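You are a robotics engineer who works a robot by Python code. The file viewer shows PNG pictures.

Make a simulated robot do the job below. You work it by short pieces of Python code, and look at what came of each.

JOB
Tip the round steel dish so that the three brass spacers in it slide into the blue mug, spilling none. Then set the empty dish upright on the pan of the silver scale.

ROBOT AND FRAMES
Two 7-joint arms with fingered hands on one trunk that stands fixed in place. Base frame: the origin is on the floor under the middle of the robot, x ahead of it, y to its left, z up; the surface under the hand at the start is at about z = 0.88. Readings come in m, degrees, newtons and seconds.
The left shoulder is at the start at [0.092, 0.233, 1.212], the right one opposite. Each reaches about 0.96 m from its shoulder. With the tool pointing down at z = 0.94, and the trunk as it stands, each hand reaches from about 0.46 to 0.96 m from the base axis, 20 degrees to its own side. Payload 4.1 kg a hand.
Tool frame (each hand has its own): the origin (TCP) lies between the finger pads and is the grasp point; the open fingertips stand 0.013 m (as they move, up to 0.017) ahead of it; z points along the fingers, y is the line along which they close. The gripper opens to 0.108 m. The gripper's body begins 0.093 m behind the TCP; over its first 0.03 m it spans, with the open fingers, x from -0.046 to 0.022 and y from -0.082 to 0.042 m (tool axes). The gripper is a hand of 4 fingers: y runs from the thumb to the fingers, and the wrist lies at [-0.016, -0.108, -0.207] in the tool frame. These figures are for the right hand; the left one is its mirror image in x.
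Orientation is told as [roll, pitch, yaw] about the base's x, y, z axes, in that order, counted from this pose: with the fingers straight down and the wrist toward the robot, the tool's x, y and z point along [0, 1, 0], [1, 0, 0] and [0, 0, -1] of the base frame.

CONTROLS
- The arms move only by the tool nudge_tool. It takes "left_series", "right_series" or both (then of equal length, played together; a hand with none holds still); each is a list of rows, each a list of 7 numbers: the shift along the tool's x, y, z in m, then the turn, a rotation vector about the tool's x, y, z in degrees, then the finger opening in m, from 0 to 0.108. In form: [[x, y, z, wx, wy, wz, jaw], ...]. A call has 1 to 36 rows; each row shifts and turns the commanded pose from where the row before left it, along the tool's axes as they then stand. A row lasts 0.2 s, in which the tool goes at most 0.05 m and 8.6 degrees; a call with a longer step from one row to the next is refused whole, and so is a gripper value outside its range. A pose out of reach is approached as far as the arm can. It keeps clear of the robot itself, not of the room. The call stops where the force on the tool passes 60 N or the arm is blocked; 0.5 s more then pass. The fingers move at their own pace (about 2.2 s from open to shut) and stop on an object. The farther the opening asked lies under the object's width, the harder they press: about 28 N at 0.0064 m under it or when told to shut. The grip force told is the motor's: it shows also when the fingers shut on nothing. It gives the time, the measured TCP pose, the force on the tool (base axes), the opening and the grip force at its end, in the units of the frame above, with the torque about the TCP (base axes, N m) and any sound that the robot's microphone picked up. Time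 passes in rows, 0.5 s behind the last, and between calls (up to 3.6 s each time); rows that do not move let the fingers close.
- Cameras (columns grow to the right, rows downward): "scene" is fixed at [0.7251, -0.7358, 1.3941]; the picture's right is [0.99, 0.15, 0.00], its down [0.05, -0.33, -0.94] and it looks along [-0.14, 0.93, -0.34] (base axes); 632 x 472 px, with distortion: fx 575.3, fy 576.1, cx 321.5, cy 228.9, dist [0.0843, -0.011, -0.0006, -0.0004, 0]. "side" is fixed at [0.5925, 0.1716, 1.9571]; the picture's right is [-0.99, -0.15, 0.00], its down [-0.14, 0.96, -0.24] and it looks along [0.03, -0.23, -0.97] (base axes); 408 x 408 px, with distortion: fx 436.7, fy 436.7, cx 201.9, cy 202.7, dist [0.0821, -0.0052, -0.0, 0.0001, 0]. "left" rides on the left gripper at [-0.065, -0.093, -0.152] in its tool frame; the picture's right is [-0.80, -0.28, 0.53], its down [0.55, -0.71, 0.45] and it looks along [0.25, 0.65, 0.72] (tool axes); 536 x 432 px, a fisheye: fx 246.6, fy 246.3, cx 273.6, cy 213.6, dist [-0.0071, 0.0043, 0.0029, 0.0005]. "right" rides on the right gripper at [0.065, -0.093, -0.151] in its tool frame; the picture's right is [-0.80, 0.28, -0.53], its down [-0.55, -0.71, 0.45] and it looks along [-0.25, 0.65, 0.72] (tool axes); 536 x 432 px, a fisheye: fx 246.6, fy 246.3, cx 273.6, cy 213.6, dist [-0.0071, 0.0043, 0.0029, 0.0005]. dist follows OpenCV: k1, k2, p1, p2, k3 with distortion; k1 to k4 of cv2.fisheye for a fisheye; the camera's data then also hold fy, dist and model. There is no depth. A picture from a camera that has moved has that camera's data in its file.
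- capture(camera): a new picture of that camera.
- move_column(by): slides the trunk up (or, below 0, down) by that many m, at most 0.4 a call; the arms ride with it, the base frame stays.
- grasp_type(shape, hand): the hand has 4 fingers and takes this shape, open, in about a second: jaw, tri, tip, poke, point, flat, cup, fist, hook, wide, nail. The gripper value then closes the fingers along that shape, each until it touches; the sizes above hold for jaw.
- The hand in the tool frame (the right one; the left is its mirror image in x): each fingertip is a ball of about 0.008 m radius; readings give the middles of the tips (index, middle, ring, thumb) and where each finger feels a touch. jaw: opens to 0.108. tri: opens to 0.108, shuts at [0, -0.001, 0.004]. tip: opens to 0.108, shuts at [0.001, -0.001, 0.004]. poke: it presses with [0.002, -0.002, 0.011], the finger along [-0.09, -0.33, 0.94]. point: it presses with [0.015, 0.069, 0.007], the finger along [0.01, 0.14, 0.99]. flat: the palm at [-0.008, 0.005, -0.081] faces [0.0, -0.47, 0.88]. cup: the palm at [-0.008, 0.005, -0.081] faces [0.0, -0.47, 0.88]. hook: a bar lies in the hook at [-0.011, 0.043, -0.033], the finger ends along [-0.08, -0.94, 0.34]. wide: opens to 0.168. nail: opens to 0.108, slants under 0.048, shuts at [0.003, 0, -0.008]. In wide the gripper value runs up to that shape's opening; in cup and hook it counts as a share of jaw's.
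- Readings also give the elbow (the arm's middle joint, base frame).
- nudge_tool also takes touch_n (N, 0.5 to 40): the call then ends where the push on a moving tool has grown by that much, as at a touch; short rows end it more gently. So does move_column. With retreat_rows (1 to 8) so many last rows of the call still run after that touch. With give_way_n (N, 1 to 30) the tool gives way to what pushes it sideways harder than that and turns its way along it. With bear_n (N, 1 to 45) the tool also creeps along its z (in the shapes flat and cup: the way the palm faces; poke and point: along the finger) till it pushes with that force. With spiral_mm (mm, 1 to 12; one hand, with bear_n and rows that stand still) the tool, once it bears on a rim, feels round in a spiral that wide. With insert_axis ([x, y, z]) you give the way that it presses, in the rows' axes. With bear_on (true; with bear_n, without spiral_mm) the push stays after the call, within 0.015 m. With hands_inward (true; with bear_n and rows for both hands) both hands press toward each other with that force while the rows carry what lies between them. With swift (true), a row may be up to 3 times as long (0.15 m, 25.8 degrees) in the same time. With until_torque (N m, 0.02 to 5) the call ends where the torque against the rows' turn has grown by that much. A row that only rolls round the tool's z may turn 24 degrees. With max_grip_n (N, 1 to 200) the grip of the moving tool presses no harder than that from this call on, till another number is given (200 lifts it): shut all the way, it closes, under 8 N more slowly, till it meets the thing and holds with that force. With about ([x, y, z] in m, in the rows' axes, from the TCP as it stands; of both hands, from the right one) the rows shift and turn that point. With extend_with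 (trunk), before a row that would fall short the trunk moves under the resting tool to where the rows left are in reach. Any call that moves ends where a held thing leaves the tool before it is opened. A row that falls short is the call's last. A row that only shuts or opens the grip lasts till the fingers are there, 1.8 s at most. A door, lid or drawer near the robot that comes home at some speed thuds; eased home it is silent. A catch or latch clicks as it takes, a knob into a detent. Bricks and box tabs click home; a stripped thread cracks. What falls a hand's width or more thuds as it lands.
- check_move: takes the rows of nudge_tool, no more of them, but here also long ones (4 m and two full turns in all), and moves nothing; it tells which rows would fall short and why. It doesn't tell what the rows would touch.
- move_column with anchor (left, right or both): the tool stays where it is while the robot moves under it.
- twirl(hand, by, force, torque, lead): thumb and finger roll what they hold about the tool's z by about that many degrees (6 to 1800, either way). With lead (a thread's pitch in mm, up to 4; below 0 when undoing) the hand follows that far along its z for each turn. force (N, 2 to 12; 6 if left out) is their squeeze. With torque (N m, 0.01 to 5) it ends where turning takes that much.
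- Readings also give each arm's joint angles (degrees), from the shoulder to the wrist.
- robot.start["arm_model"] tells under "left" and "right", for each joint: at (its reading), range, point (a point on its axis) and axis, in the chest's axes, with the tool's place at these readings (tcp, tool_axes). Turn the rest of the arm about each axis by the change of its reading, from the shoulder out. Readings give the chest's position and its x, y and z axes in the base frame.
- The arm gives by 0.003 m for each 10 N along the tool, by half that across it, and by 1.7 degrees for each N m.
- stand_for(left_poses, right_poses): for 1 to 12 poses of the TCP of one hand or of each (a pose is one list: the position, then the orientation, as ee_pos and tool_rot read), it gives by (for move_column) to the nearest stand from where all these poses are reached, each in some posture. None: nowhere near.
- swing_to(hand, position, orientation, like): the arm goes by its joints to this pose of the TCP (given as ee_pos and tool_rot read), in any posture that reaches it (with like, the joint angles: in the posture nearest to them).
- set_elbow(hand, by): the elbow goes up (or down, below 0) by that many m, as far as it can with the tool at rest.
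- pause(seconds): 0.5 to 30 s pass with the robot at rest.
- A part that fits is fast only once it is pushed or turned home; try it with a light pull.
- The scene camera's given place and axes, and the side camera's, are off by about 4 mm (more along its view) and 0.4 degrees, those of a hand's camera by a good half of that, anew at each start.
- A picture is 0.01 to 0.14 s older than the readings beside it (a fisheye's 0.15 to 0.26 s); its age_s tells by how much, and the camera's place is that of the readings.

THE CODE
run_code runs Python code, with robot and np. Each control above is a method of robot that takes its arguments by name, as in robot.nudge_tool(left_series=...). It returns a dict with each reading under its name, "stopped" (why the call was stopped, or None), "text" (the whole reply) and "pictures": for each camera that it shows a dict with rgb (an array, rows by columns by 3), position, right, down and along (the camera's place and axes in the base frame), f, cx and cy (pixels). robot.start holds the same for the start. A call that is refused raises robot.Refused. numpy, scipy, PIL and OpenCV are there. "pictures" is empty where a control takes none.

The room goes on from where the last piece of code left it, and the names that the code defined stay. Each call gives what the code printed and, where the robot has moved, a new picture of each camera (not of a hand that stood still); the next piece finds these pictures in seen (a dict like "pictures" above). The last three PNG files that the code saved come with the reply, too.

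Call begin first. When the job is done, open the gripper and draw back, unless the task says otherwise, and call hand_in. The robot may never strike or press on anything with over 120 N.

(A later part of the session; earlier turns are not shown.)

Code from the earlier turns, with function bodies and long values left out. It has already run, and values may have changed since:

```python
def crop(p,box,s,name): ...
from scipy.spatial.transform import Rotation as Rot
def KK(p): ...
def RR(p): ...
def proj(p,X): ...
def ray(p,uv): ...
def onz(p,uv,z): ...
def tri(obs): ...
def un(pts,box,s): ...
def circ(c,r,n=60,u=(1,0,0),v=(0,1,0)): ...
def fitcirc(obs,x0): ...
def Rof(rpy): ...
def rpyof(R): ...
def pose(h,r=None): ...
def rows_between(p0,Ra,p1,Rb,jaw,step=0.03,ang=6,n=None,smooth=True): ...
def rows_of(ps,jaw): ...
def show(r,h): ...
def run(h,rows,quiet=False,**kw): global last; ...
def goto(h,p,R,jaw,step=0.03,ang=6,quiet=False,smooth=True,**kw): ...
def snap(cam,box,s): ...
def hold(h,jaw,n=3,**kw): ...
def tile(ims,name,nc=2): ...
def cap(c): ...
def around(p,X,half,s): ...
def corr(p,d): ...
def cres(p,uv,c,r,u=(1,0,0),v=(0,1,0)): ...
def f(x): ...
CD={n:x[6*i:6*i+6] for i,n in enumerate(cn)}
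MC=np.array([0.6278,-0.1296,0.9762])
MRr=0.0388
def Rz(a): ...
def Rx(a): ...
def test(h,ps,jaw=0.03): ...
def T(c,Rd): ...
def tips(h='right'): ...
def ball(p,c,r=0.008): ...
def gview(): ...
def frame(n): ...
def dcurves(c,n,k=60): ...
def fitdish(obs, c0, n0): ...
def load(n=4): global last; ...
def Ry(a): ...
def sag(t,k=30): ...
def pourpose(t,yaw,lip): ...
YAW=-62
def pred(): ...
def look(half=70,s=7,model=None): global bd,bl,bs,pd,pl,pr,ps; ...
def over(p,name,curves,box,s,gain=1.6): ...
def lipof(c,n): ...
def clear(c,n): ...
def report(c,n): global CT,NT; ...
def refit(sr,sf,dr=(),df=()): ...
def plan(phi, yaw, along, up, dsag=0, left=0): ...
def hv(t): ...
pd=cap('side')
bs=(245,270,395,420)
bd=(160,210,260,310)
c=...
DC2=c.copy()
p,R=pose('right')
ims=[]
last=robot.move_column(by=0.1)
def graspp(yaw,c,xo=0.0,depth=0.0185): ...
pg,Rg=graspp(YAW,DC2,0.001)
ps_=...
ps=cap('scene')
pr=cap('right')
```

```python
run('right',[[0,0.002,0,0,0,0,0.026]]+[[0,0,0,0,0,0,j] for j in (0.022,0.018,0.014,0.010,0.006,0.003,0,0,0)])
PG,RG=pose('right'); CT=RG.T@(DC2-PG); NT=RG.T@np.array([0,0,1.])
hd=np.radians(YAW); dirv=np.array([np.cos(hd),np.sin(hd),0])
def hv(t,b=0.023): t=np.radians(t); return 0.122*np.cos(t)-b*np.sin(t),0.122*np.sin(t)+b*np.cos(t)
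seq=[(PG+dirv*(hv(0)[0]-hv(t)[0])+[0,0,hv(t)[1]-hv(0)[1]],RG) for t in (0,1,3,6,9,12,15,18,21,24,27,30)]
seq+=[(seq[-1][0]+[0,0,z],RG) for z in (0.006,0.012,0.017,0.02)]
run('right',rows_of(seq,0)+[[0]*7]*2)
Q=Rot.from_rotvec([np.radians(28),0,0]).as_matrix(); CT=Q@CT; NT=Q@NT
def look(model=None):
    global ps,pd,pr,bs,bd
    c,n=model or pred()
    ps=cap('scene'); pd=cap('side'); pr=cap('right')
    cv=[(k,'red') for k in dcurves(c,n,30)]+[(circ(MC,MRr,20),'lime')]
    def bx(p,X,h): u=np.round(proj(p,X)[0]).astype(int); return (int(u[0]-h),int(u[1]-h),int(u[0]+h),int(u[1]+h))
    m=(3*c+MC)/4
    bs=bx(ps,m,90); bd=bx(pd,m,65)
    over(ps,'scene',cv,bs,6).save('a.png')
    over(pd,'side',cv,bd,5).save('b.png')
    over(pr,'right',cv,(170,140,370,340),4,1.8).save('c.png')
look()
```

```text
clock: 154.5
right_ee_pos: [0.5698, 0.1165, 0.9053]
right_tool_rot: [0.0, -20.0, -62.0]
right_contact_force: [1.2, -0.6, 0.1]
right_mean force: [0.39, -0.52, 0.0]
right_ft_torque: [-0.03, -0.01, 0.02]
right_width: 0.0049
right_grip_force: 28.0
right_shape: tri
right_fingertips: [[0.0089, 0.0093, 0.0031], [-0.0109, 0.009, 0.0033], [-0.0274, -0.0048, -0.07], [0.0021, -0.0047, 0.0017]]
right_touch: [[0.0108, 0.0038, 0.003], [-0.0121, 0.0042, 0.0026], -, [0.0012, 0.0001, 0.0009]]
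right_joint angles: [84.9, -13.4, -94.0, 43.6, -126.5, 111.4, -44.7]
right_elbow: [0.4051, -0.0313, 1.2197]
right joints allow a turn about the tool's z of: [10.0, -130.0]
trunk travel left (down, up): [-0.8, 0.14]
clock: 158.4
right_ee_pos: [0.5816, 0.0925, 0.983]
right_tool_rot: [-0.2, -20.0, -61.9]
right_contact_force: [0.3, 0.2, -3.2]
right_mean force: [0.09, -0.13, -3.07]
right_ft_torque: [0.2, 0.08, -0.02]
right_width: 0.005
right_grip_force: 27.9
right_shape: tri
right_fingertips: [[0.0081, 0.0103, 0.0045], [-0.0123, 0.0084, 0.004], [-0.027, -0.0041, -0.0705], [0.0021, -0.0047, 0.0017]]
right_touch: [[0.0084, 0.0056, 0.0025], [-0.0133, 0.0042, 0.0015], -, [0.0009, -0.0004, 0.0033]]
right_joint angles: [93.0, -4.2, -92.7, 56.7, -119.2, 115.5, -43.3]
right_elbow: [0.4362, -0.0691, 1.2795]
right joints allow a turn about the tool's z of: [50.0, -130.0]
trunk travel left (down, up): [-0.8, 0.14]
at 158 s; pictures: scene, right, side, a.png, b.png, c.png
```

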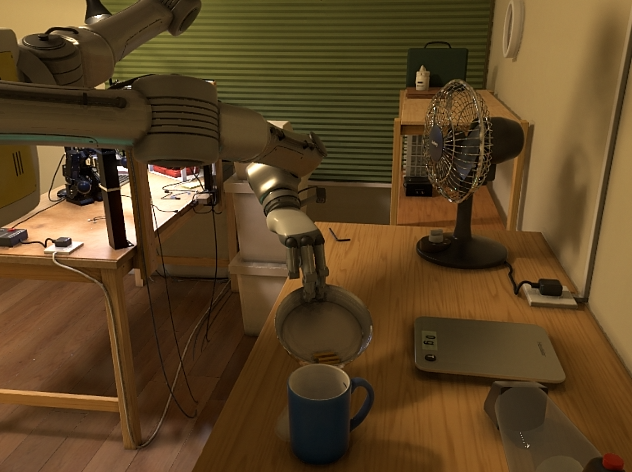

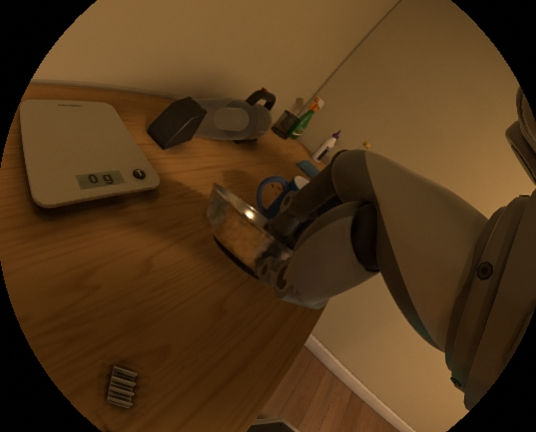

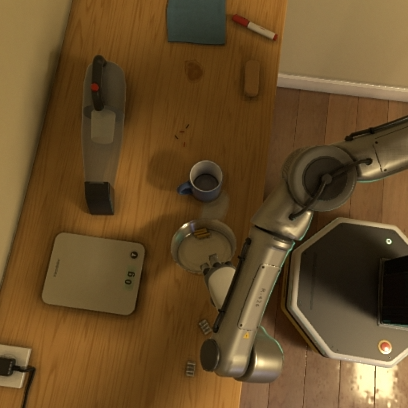

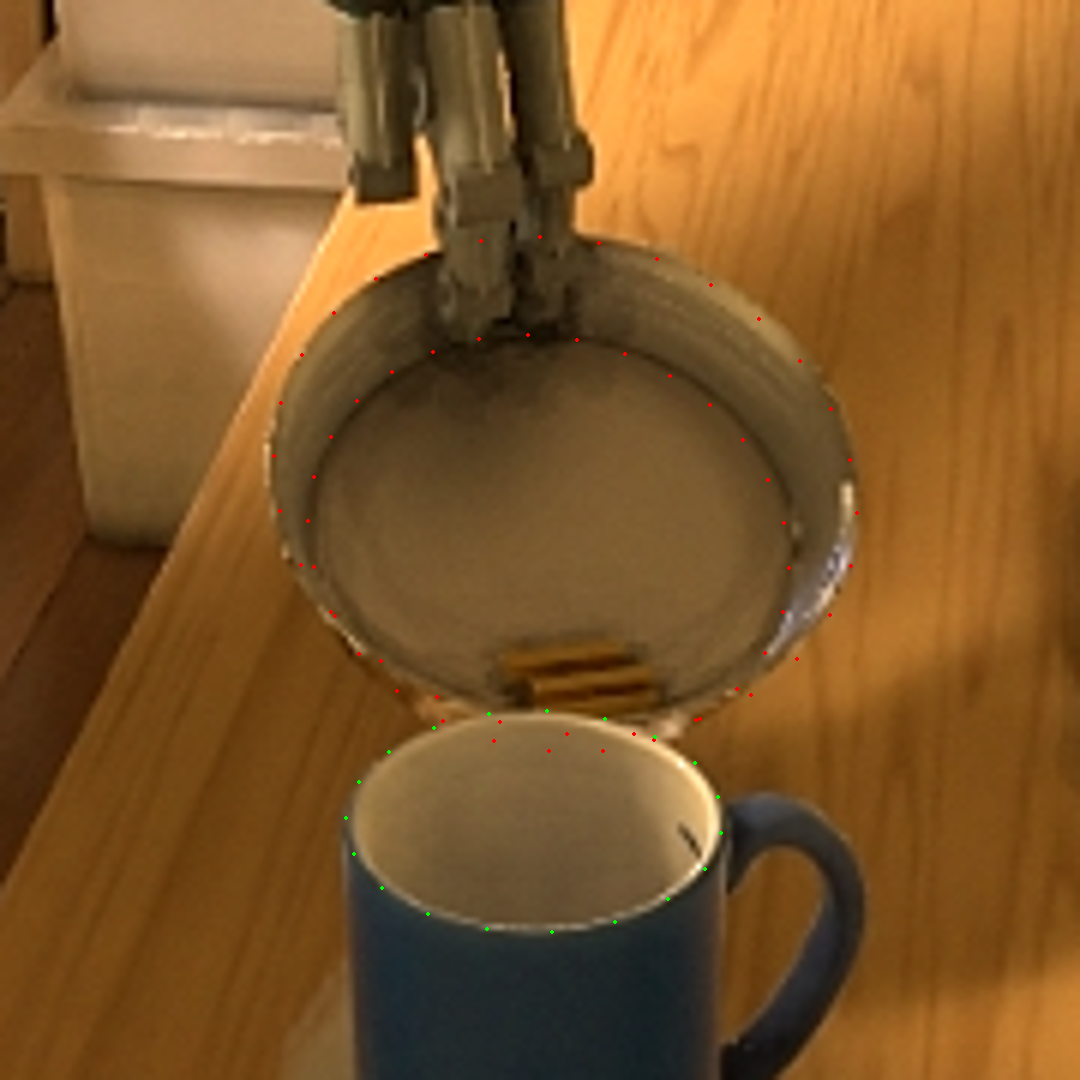

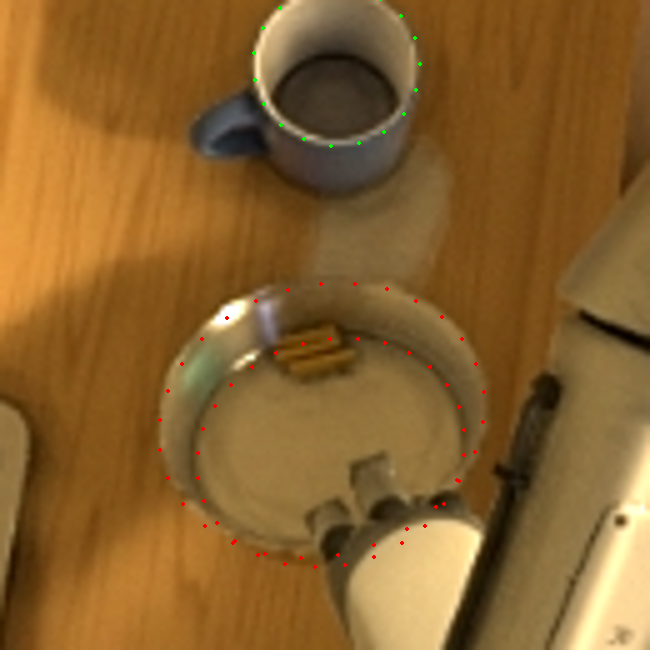

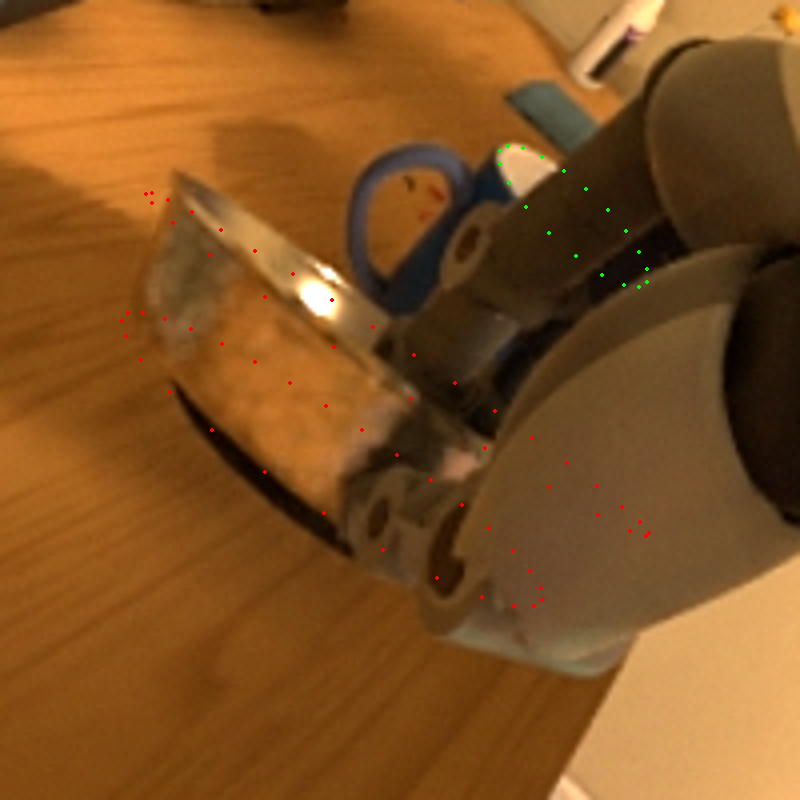

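```python
refit([(266,460),(858,500),(600,238),(720,280),(810,365),(375,280),(300,355),(335,620),(420,698),(720,705),(815,620)],[(530,337),(310,520),(797,540),(380,385),(700,385)],[(160,420),(488,405),(330,277),(210,320),(440,305),(200,520)],[(195,450),(465,430),(380,337)])
p,R=pose('right')
print(test('right',[(np.array([0.585,0.07,1.06]),Rof([0,-12,YAW])),(np.array([0.585,0.03,1.12]),Rof([0,-6,YAW]))],0))
goto('right',[0.585,0.05,1.11],Rof([0,-8,YAW]),0,step=0.014,ang=2.5)
look()
```

```text
fit [0.6106 0.0284 0.9695] [ 0.1636 -0.4229  0.8913] tilt 26.966709433219386 res [ 0.2  0.   0.2  0.4 -0.2  0.  -0.1 -0.9  0.8  0.3 -0.7 -0.5 -0.2  0.4  0.1  0.1 -0.1  0.1 -0.2  0.1  0.9  1.6 -0.2  0.2  0.1]
tool [-0.0044  0.0614  0.0367] [-0.0573  0.7278 -0.6834] sag 26.8 depth 0.0198 radial 0.0688 heading -68.9
lip - mug (along, left, up) [-0.0873  0.041  -0.0404] clear (np.float64(0.0677339150317568), np.float64(0.9067059575453398))
every row is in reach
right fingertips at the last pose, as now bent (base frame): [[0.597, 0.023, 1.117], [0.579, 0.015, 1.117], [0.556, 0.026, 1.19], [0.585, 0.034, 1.119]]
clock: 162.1
right_ee_pos: [0.5861, 0.0482, 1.1108]
right_tool_rot: [-0.1, -8.2, -62.0]
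right_contact_force: [0.3, 0.1, -2.9]
right_ft_torque: [0.13, 0.06, 0.04]
right_width: 0.0048
right_grip_force: 28.4
right_shape: tri
right_fingertips: [[0.0087, 0.009, 0.0036], [-0.0079, 0.0073, 0.0023], [-0.027, -0.0041, -0.0705], [0.0021, -0.0047, 0.0017]]
right_touch: [[0.01, 0.0051, 0.002], [-0.0093, 0.0041, 0.0015], -, [0.0006, -0.0011, 0.0033]]
right_joint angles: [113.0, 13.6, -101.6, 74.3, -90.1, 101.6, -41.8]
right_elbow: [0.4399, -0.1343, 1.4444]
right joints allow a turn about the tool's z of: [250.0, -120.0]
trunk travel left (down, up): [-0.8, 0.14]
at 162 s; pictures: scene, right, side, a.png, b.png, c.png
```

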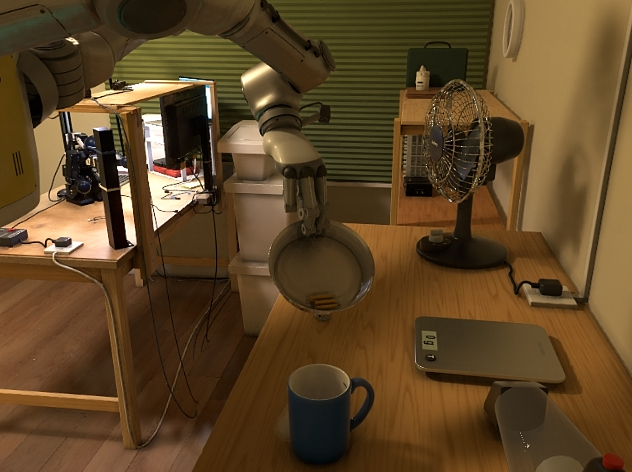

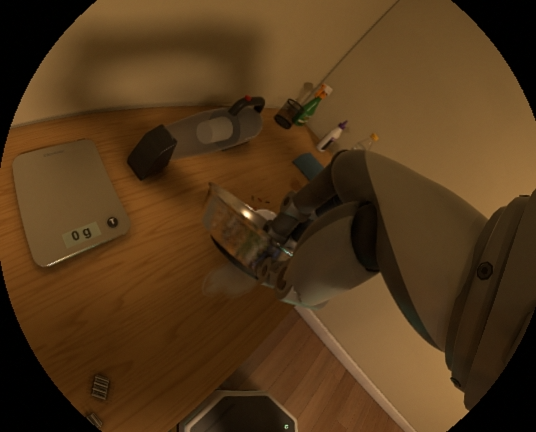

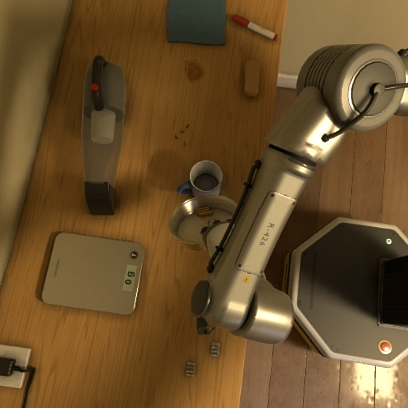

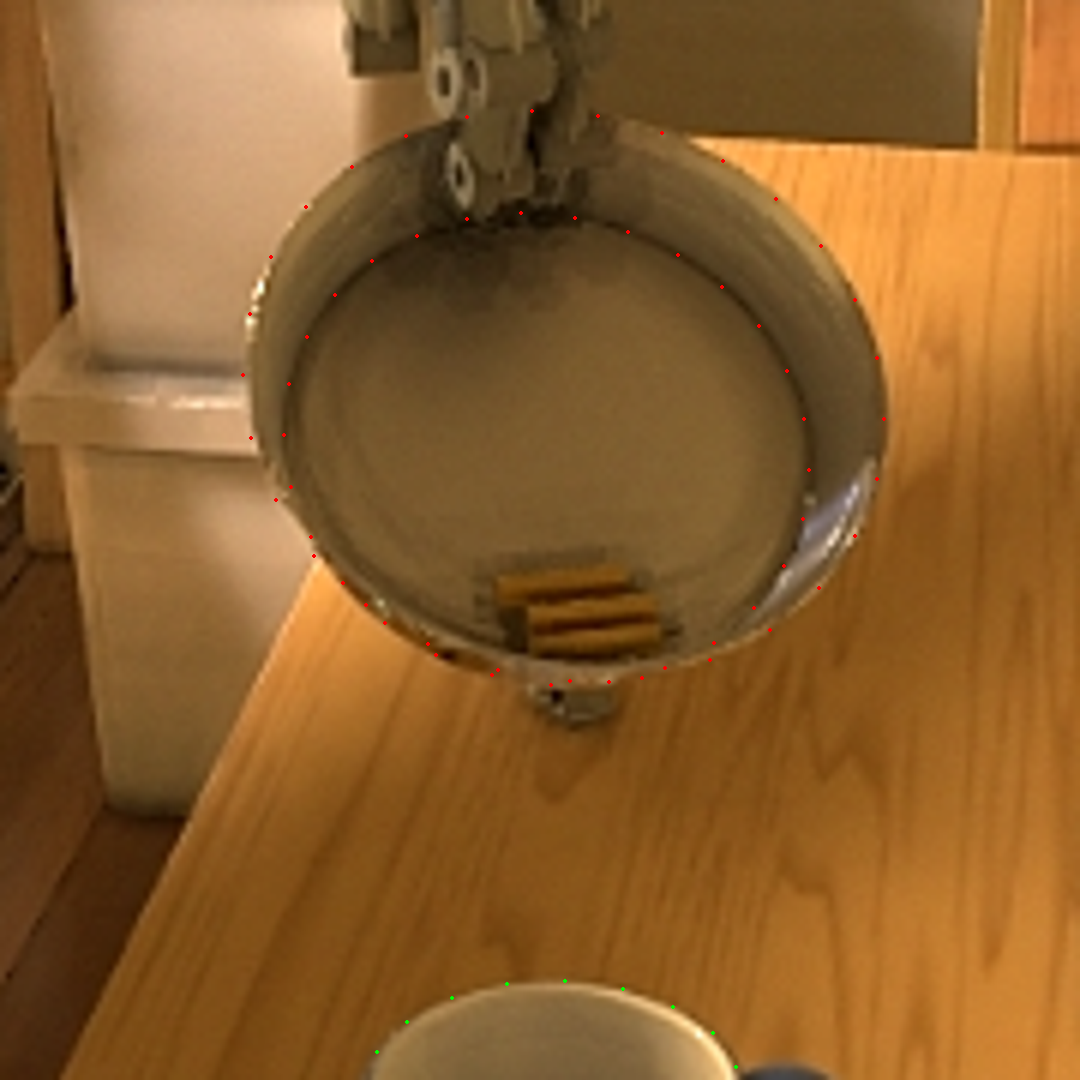

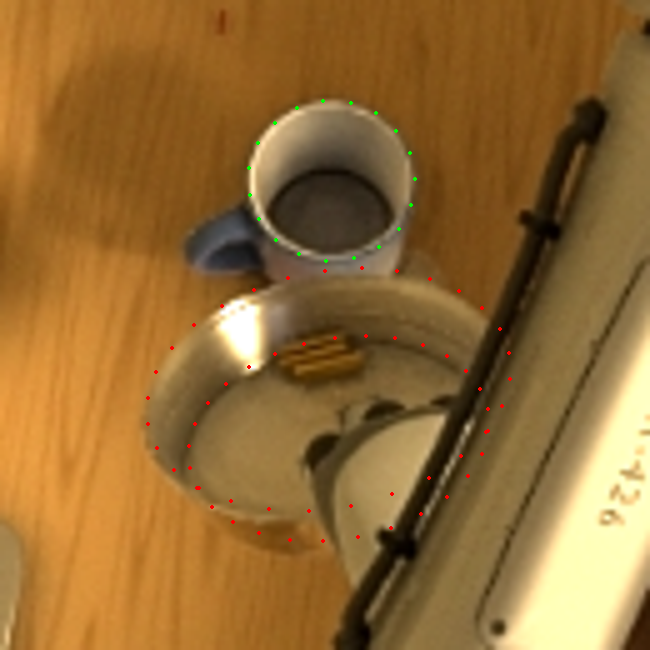

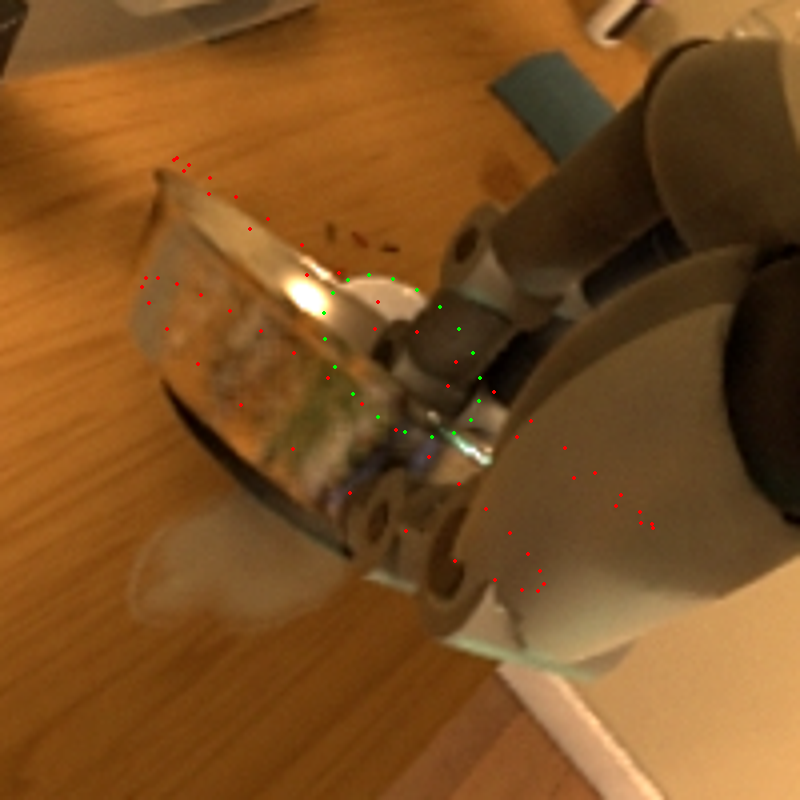

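```python
refit([(246,330),(887,420),(660,130),(780,200),(858,300),(400,140),(305,215),(290,505),(385,610),(480,652),(680,664),(800,605)],[(600,226),(287,420),(812,460),(370,262),(725,288)],[(143,420),(350,274),(250,296),(175,350),(440,291),(200,495)],[(187,450),(385,343),(225,385)])
tp=plan(12,YAW,-0.012,0.035,dsag=-4)
goto('right',*tp,0,step=0.01,ang=2.5)
look()
```

```text
fit [ 0.6134 -0.0089  1.0829] [ 0.2418 -0.5636  0.7898] tilt 37.82892214624278 res [ 0.8  0.   0.2 -0.  -0.1  0.  -0.4 -0.4  0.2 -0.6  0.   0.2 -0.5  0.3  0.1  0.4 -0.1  0.5 -0.1 -0.1 -0.3 -0.4 -0.7  0.1 -0.2  0.5]
tool [-0.0026  0.0587  0.0366] [-0.0523  0.7176 -0.6945] sag 25.9 depth 0.0168 radial 0.0671 heading -66.8
lip - mug (along, left, up) [-0.0579  0.0344  0.0611] clear (np.float64(0.06554284633702406), np.float64(1.0153891535684612))
plan p [ 0.5823 -0.0308  1.1158] tilt 54.0 heading -65.7 clear (np.float64(0.026706620196331448), np.float64(1.001312619030839)) if rigid (np.float64(0.023926045683761596), np.float64(0.9979792919301462))
clock: 165.2
right_ee_pos: [0.5825, -0.0292, 1.1159]
right_tool_rot: [0.3, 12.2, -61.8]
right_contact_force: [-0.1, -0.1, -4.1]
right_ft_torque: [0.1, 0.04, -0.02]
right_width: 0.0048
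right_grip_force: 28.2
right_shape: tri
right_fingertips: [[0.0091, 0.0088, 0.0046], [-0.007, 0.0078, 0.0035], [-0.027, -0.0041, -0.0705], [0.0021, -0.0047, 0.0017]]
right_touch: [[0.0089, 0.0057, 0.0013], [-0.0081, 0.0042, 0.0009], -, [0.0007, -0.0013, 0.0029]]
right_joint angles: [106.5, 36.0, -96.0, 89.5, -87.2, 89.9, -46.3]
right_elbow: [0.4492, -0.2907, 1.4461]
right joints allow a turn about the tool's z of: [270.0, -110.0]
trunk travel left (down, up): [-0.8, 0.14]
at 165 s; pictures: scene, right, side, a.png, b.png, c.png
```

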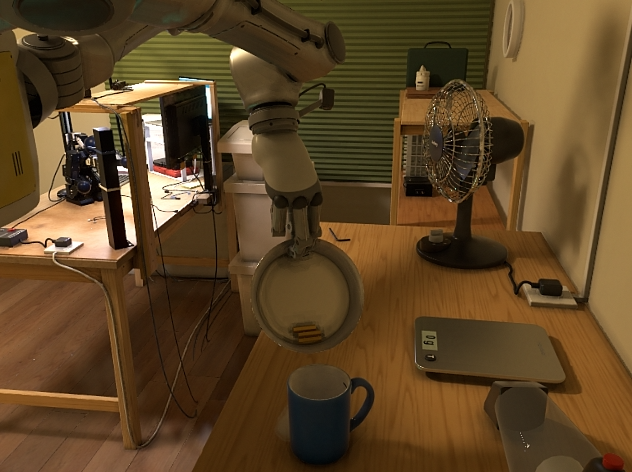

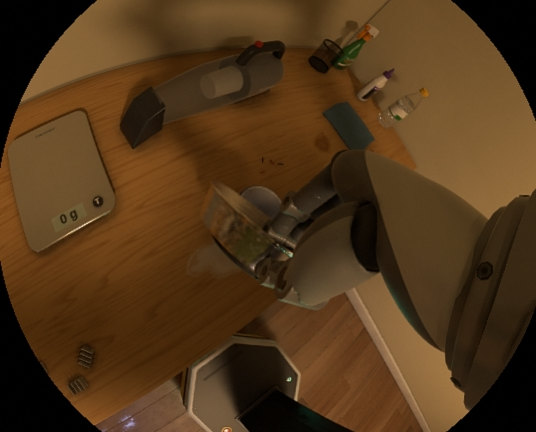

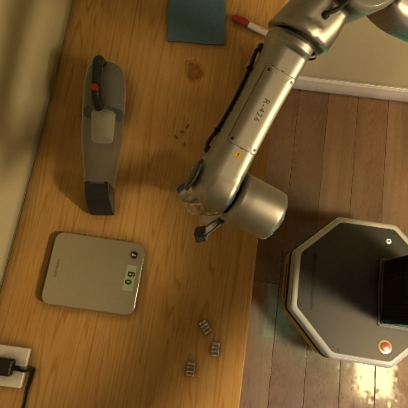

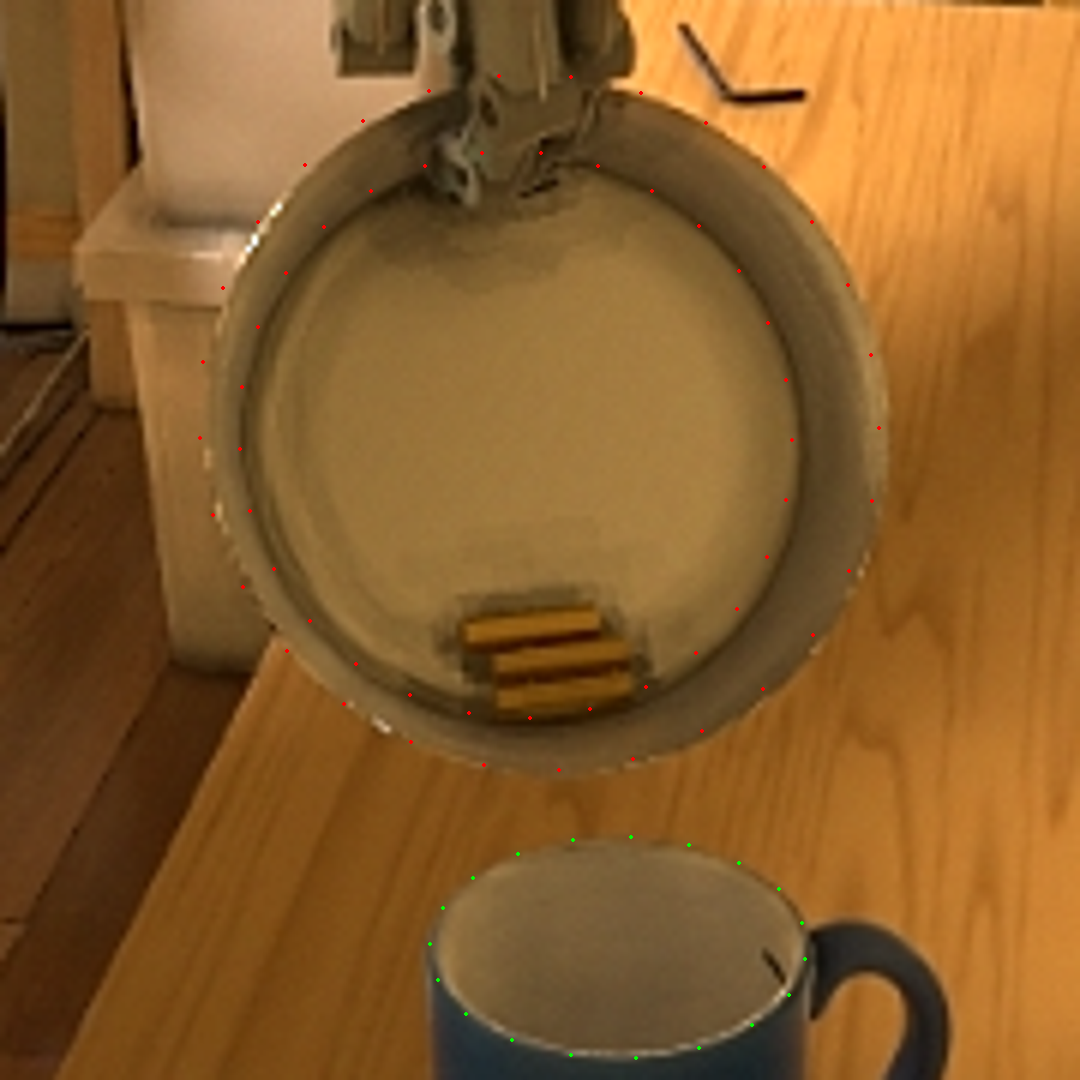

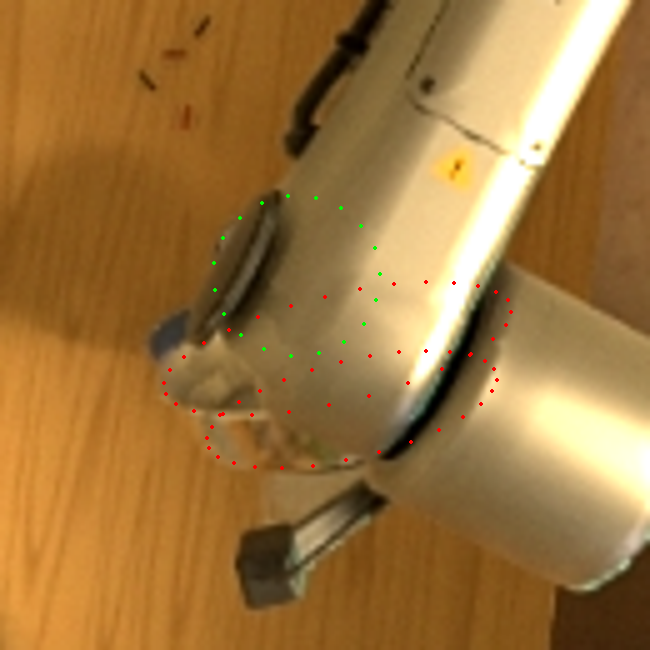

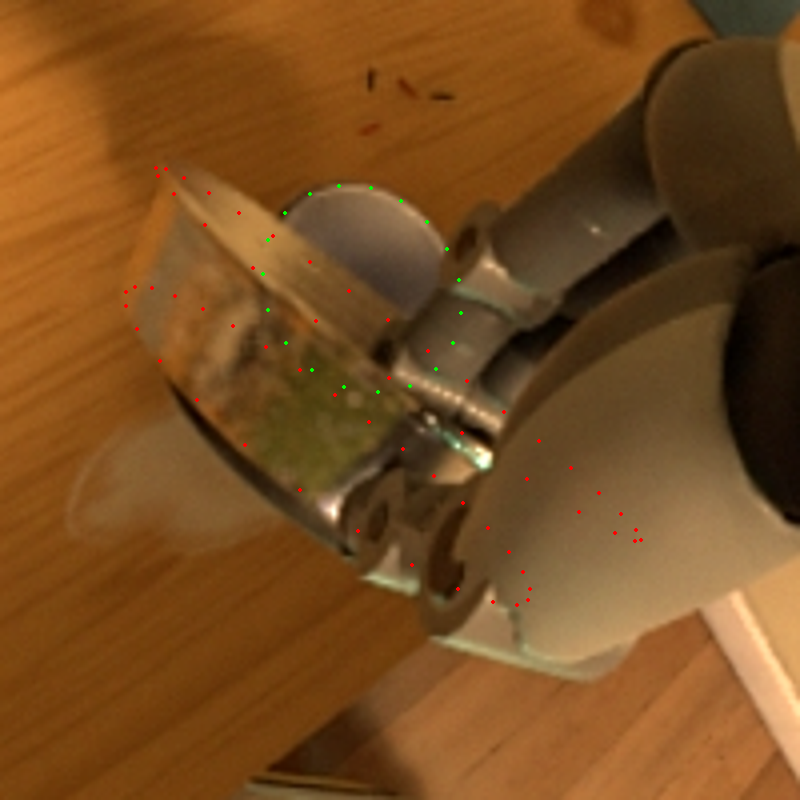

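```python
def refit(sr,sf,rr=(),dr=()):
    obs=[(ps,'scene',un(sr,bs,6),un(sf,bs,6)),(pr,'right',un(rr,(170,140),4) if len(rr) else [],[]),(pd,'side',un(dr,bd,5) if len(dr) else [],[])]
    c,n=fitdish(obs,*pred()); report(c,n); return c,n
c,n=refit([(207,450),(887,440),(640,91),(765,165),(852,285),(400,113),(275,207),(218,515),(290,650),(385,727),(560,773),(700,735),(815,650),(862,570)],[(600,170),(700,222),(799,430),(740,615),(660,695),(440,705),(300,600),(243,440),(325,238)],[(215,192),(270,228),(330,270),(390,312),(200,222),(280,295),(350,352)])
tp=plan(29,YAW,-0.013,0.019,dsag=-4)
```

```text
fit [ 0.6053 -0.0743  1.0674] [ 0.348  -0.7661  0.5404] tilt 57.29172422272179 res [ 0.1  0.2  0.5 -0.  -0.3 -0.7  0.2  0.3  0.3 -0.   0.  -0.6  0.5  0.5 -0.1  0.5 -0.  -0.4  1.  -0.4 -0.3  0.5 -0.1 -0.3 -0.2 -0.   0.6 -0.1  0.1
  0. ]
tool [-0.0014  0.0597  0.0367] [-0.0517  0.7065 -0.7059] sag 25.0 depth 0.0163 radial 0.0682 heading -65.6
lip - mug (along, left, up) [-0.0195  0.0024  0.0287] clear (np.float64(0.02382408542218114), np.float64(0.9975733106713036))
plan p [ 0.5948 -0.0601  1.1235] tilt 70.1 heading -65.2 clear (np.float64(0.01876606248309347), np.float64(0.9947699383094181)) if rigid (np.float64(0.015854469914033862), np.float64(0.9910745654405572))
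at 165 s; pictures: none, as the robot has not moved
```

```python
tp=plan(26,YAW,-0.012,0.02,dsag=-4)
goto('right',*tp,0,step=0.006,ang=2)
look()
```

```text
plan p [ 0.5923 -0.0551  1.121 ] tilt 67.1 heading -65.2 clear (np.float64(0.018848323201244396), np.float64(0.9943994545946728)) if rigid (np.float64(0.016179282787996373), np.float64(0.9914610669984245))
clock: 167.9
right_ee_pos: [0.5918, -0.0574, 1.1196]
right_tool_rot: [0.0, 25.8, -62.0]
right_contact_force: [0.6, -0.8, -2.3]
right_ft_torque: [0.04, -0.02, 0.03]
right_width: 0.0047
right_grip_force: 27.4
right_shape: tri
right_fingertips: [[0.0091, 0.0088, 0.0046], [-0.007, 0.0078, 0.0035], [-0.027, -0.0041, -0.0705], [0.0021, -0.0047, 0.0017]]
right_touch: [[0.0099, 0.0046, 0.002], [-0.0086, 0.0034, 0.0008], -, [0.0012, 0.0003, 0.0034]]
right_joint angles: [101.3, 45.1, -92.7, 88.9, -81.3, 83.8, -56.1]
right_elbow: [0.4367, -0.3574, 1.4277]
right joints allow a turn about the tool's z of: [290.0, -100.0]
trunk travel left (down, up): [-0.8, 0.14]
at 168 s; pictures: scene, right, side, a.png, b.png, c.png
```

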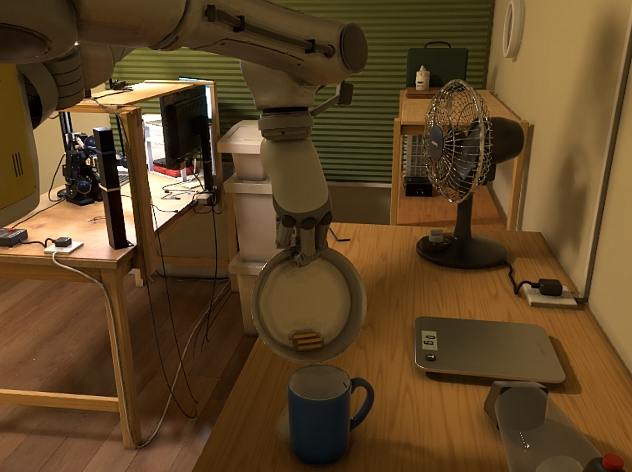

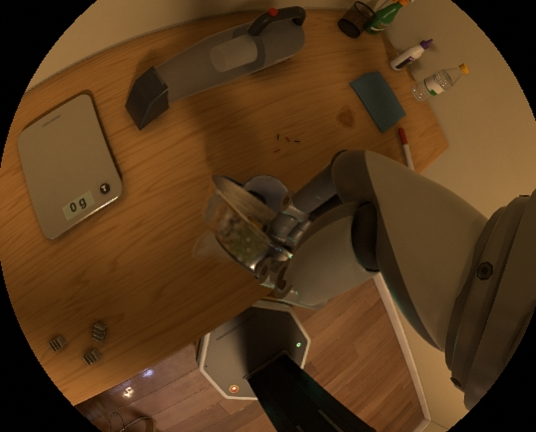

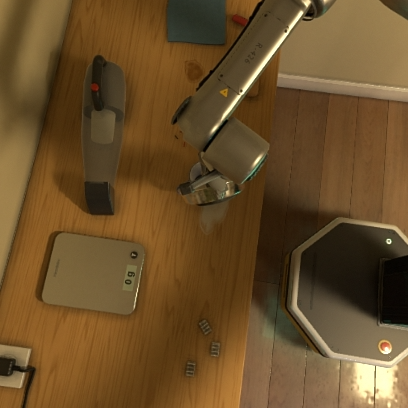

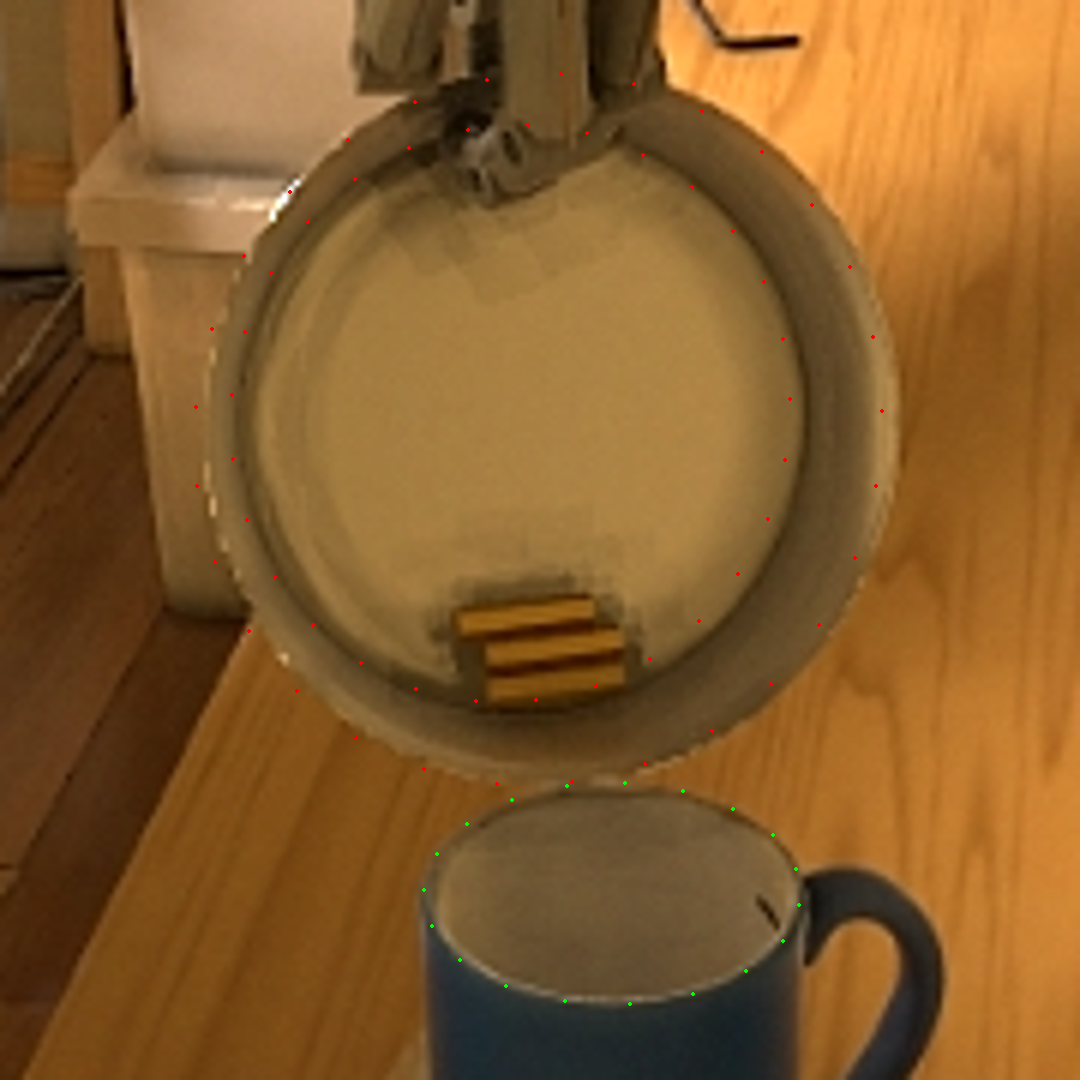

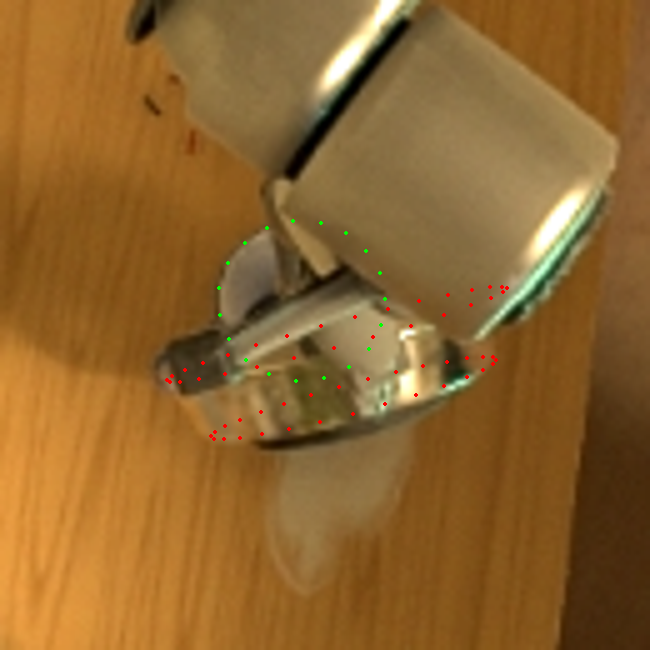

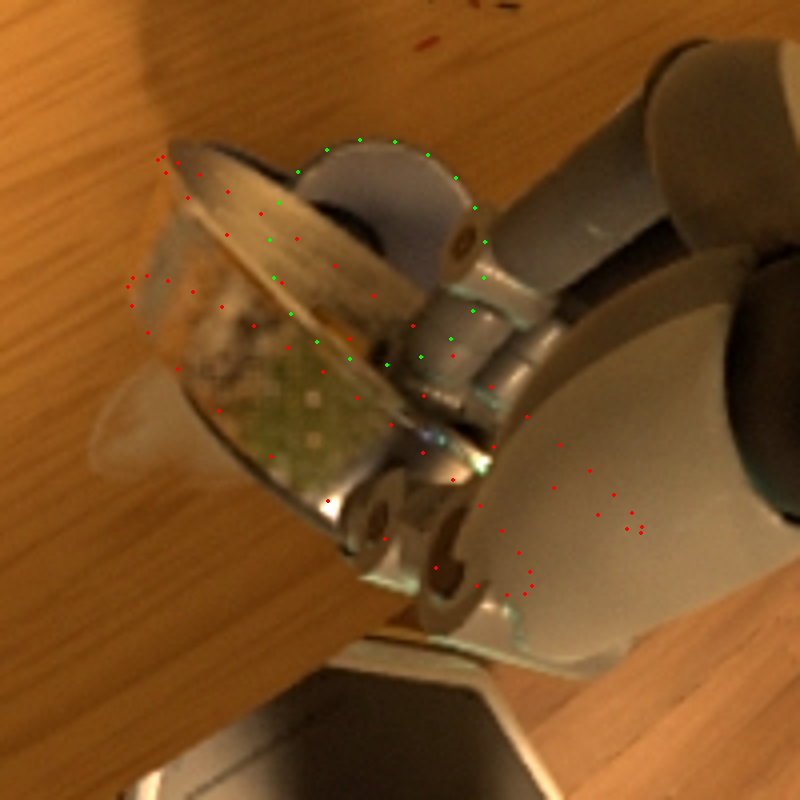

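```python
c,n=refit([(207,430),(900,420),(700,101),(790,172),(870,290),(400,110),(285,200),(213,510),(285,658),(400,750),(560,785),(700,750),(820,650),(865,575)],[(640,148),(735,215),(807,400),(755,590),(660,680),(440,695),(300,600),(240,430),(300,235)],[(205,147),(290,188),(350,235),(415,297),(195,208),(270,295),(350,368)])
tp=plan(38,YAW,-0.011,0.012,dsag=-4)
```

```text
fit [ 0.6108 -0.0924  1.0628] [ 0.3582 -0.835   0.4176] tilt 65.31837444207376 res [-0.6  0.3 -0.1 -1.  -0.5 -0.9 -0.3 -0.1 -0.2 -0.1  0.   0.1 -0.1 -0.1  0.8  0.8 -0.3 -0.   0.5 -0.7  0.3  0.7  1.5 -0.5  1.4  0.7 -1.2 -0.4  0.3
  0. ]
tool [0.0004 0.0605 0.0338] [-0.0757  0.6335 -0.77  ] sag 19.4 depth 0.0123 radial 0.0682 heading -66.8
lip - mug (along, left, up) [-0.0099 -0.0009  0.0191] clear (np.float64(0.0168153262956347), np.float64(0.9925914424549221))
plan p [ 0.6    -0.0727  1.1213] tilt 73.5 heading -66.5 clear (np.float64(0.013691558942152472), np.float64(0.9882242214076986)) if rigid (np.float64(0.011222718262366102), np.float64(0.9848709673588134))
at 168 s; pictures: none, as the robot has not moved
```

```python
def spacer(px,c,n):
    q=corr(ps,CD['scene']); d=ray(q,un(px,bs,6)); t=((c-0.024*n-q['position'])@n)/(d@n); X=q['position']+d*t[:,None]
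    hd=np.degrees(np.arctan2(n[1],n[0])); print((X-MC)@Rz(hd))
spacer([(455,625),(595,607),(487,658),(622,641),(489,694),(625,675)],c,n)
tp=plan(38,YAW,-0.011,0.012,dsag=-5)
goto('right',*tp,0,step=0.005,ang=2)
look()
```

```text
[[-0.0454 -0.023   0.039 ]
 [-0.0454  0.0078  0.0389]
 [-0.0422 -0.0168  0.032 ]
 [-0.0421  0.0129  0.0317]
 [-0.0391 -0.0172  0.0251]
 [-0.0391  0.0128  0.0252]]
plan p [ 0.599  -0.0706  1.1204] tilt 72.5 heading -66.6 clear (np.float64(0.013324773419508341), np.float64(0.9882133588713741)) if rigid (np.float64(0.009503994106489257), np.float64(0.9839370450451381))
clock: 170.5
right_ee_pos: [0.5995, -0.0702, 1.1215]
right_tool_rot: [-0.1, 38.1, -62.5]
right_contact_force: [0.7, -1.0, -2.8]
right_ft_torque: [0.0, 0.04, 0.03]
right_width: 0.0046
right_grip_force: 27.9
right_shape: tri
right_fingertips: [[0.0074, 0.0092, 0.0034], [-0.008, 0.0076, 0.0037], [-0.027, -0.0041, -0.0705], [0.0021, -0.0047, 0.0017]]
right_touch: [[0.009, 0.0052, 0.0009], [-0.0106, 0.0031, 0.0021], -, [0.0005, -0.0007, 0.0029]]
right_joint angles: [95.1, 50.4, -88.6, 86.1, -74.9, 80.2, -65.0]
right_elbow: [0.4276, -0.397, 1.3979]
right joints allow a turn about the tool's z of: [300.0, -100.0]
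trunk travel left (down, up): [-0.8, 0.14]
at 171 s; pictures: scene, right, side, a.png, b.png, c.png
```

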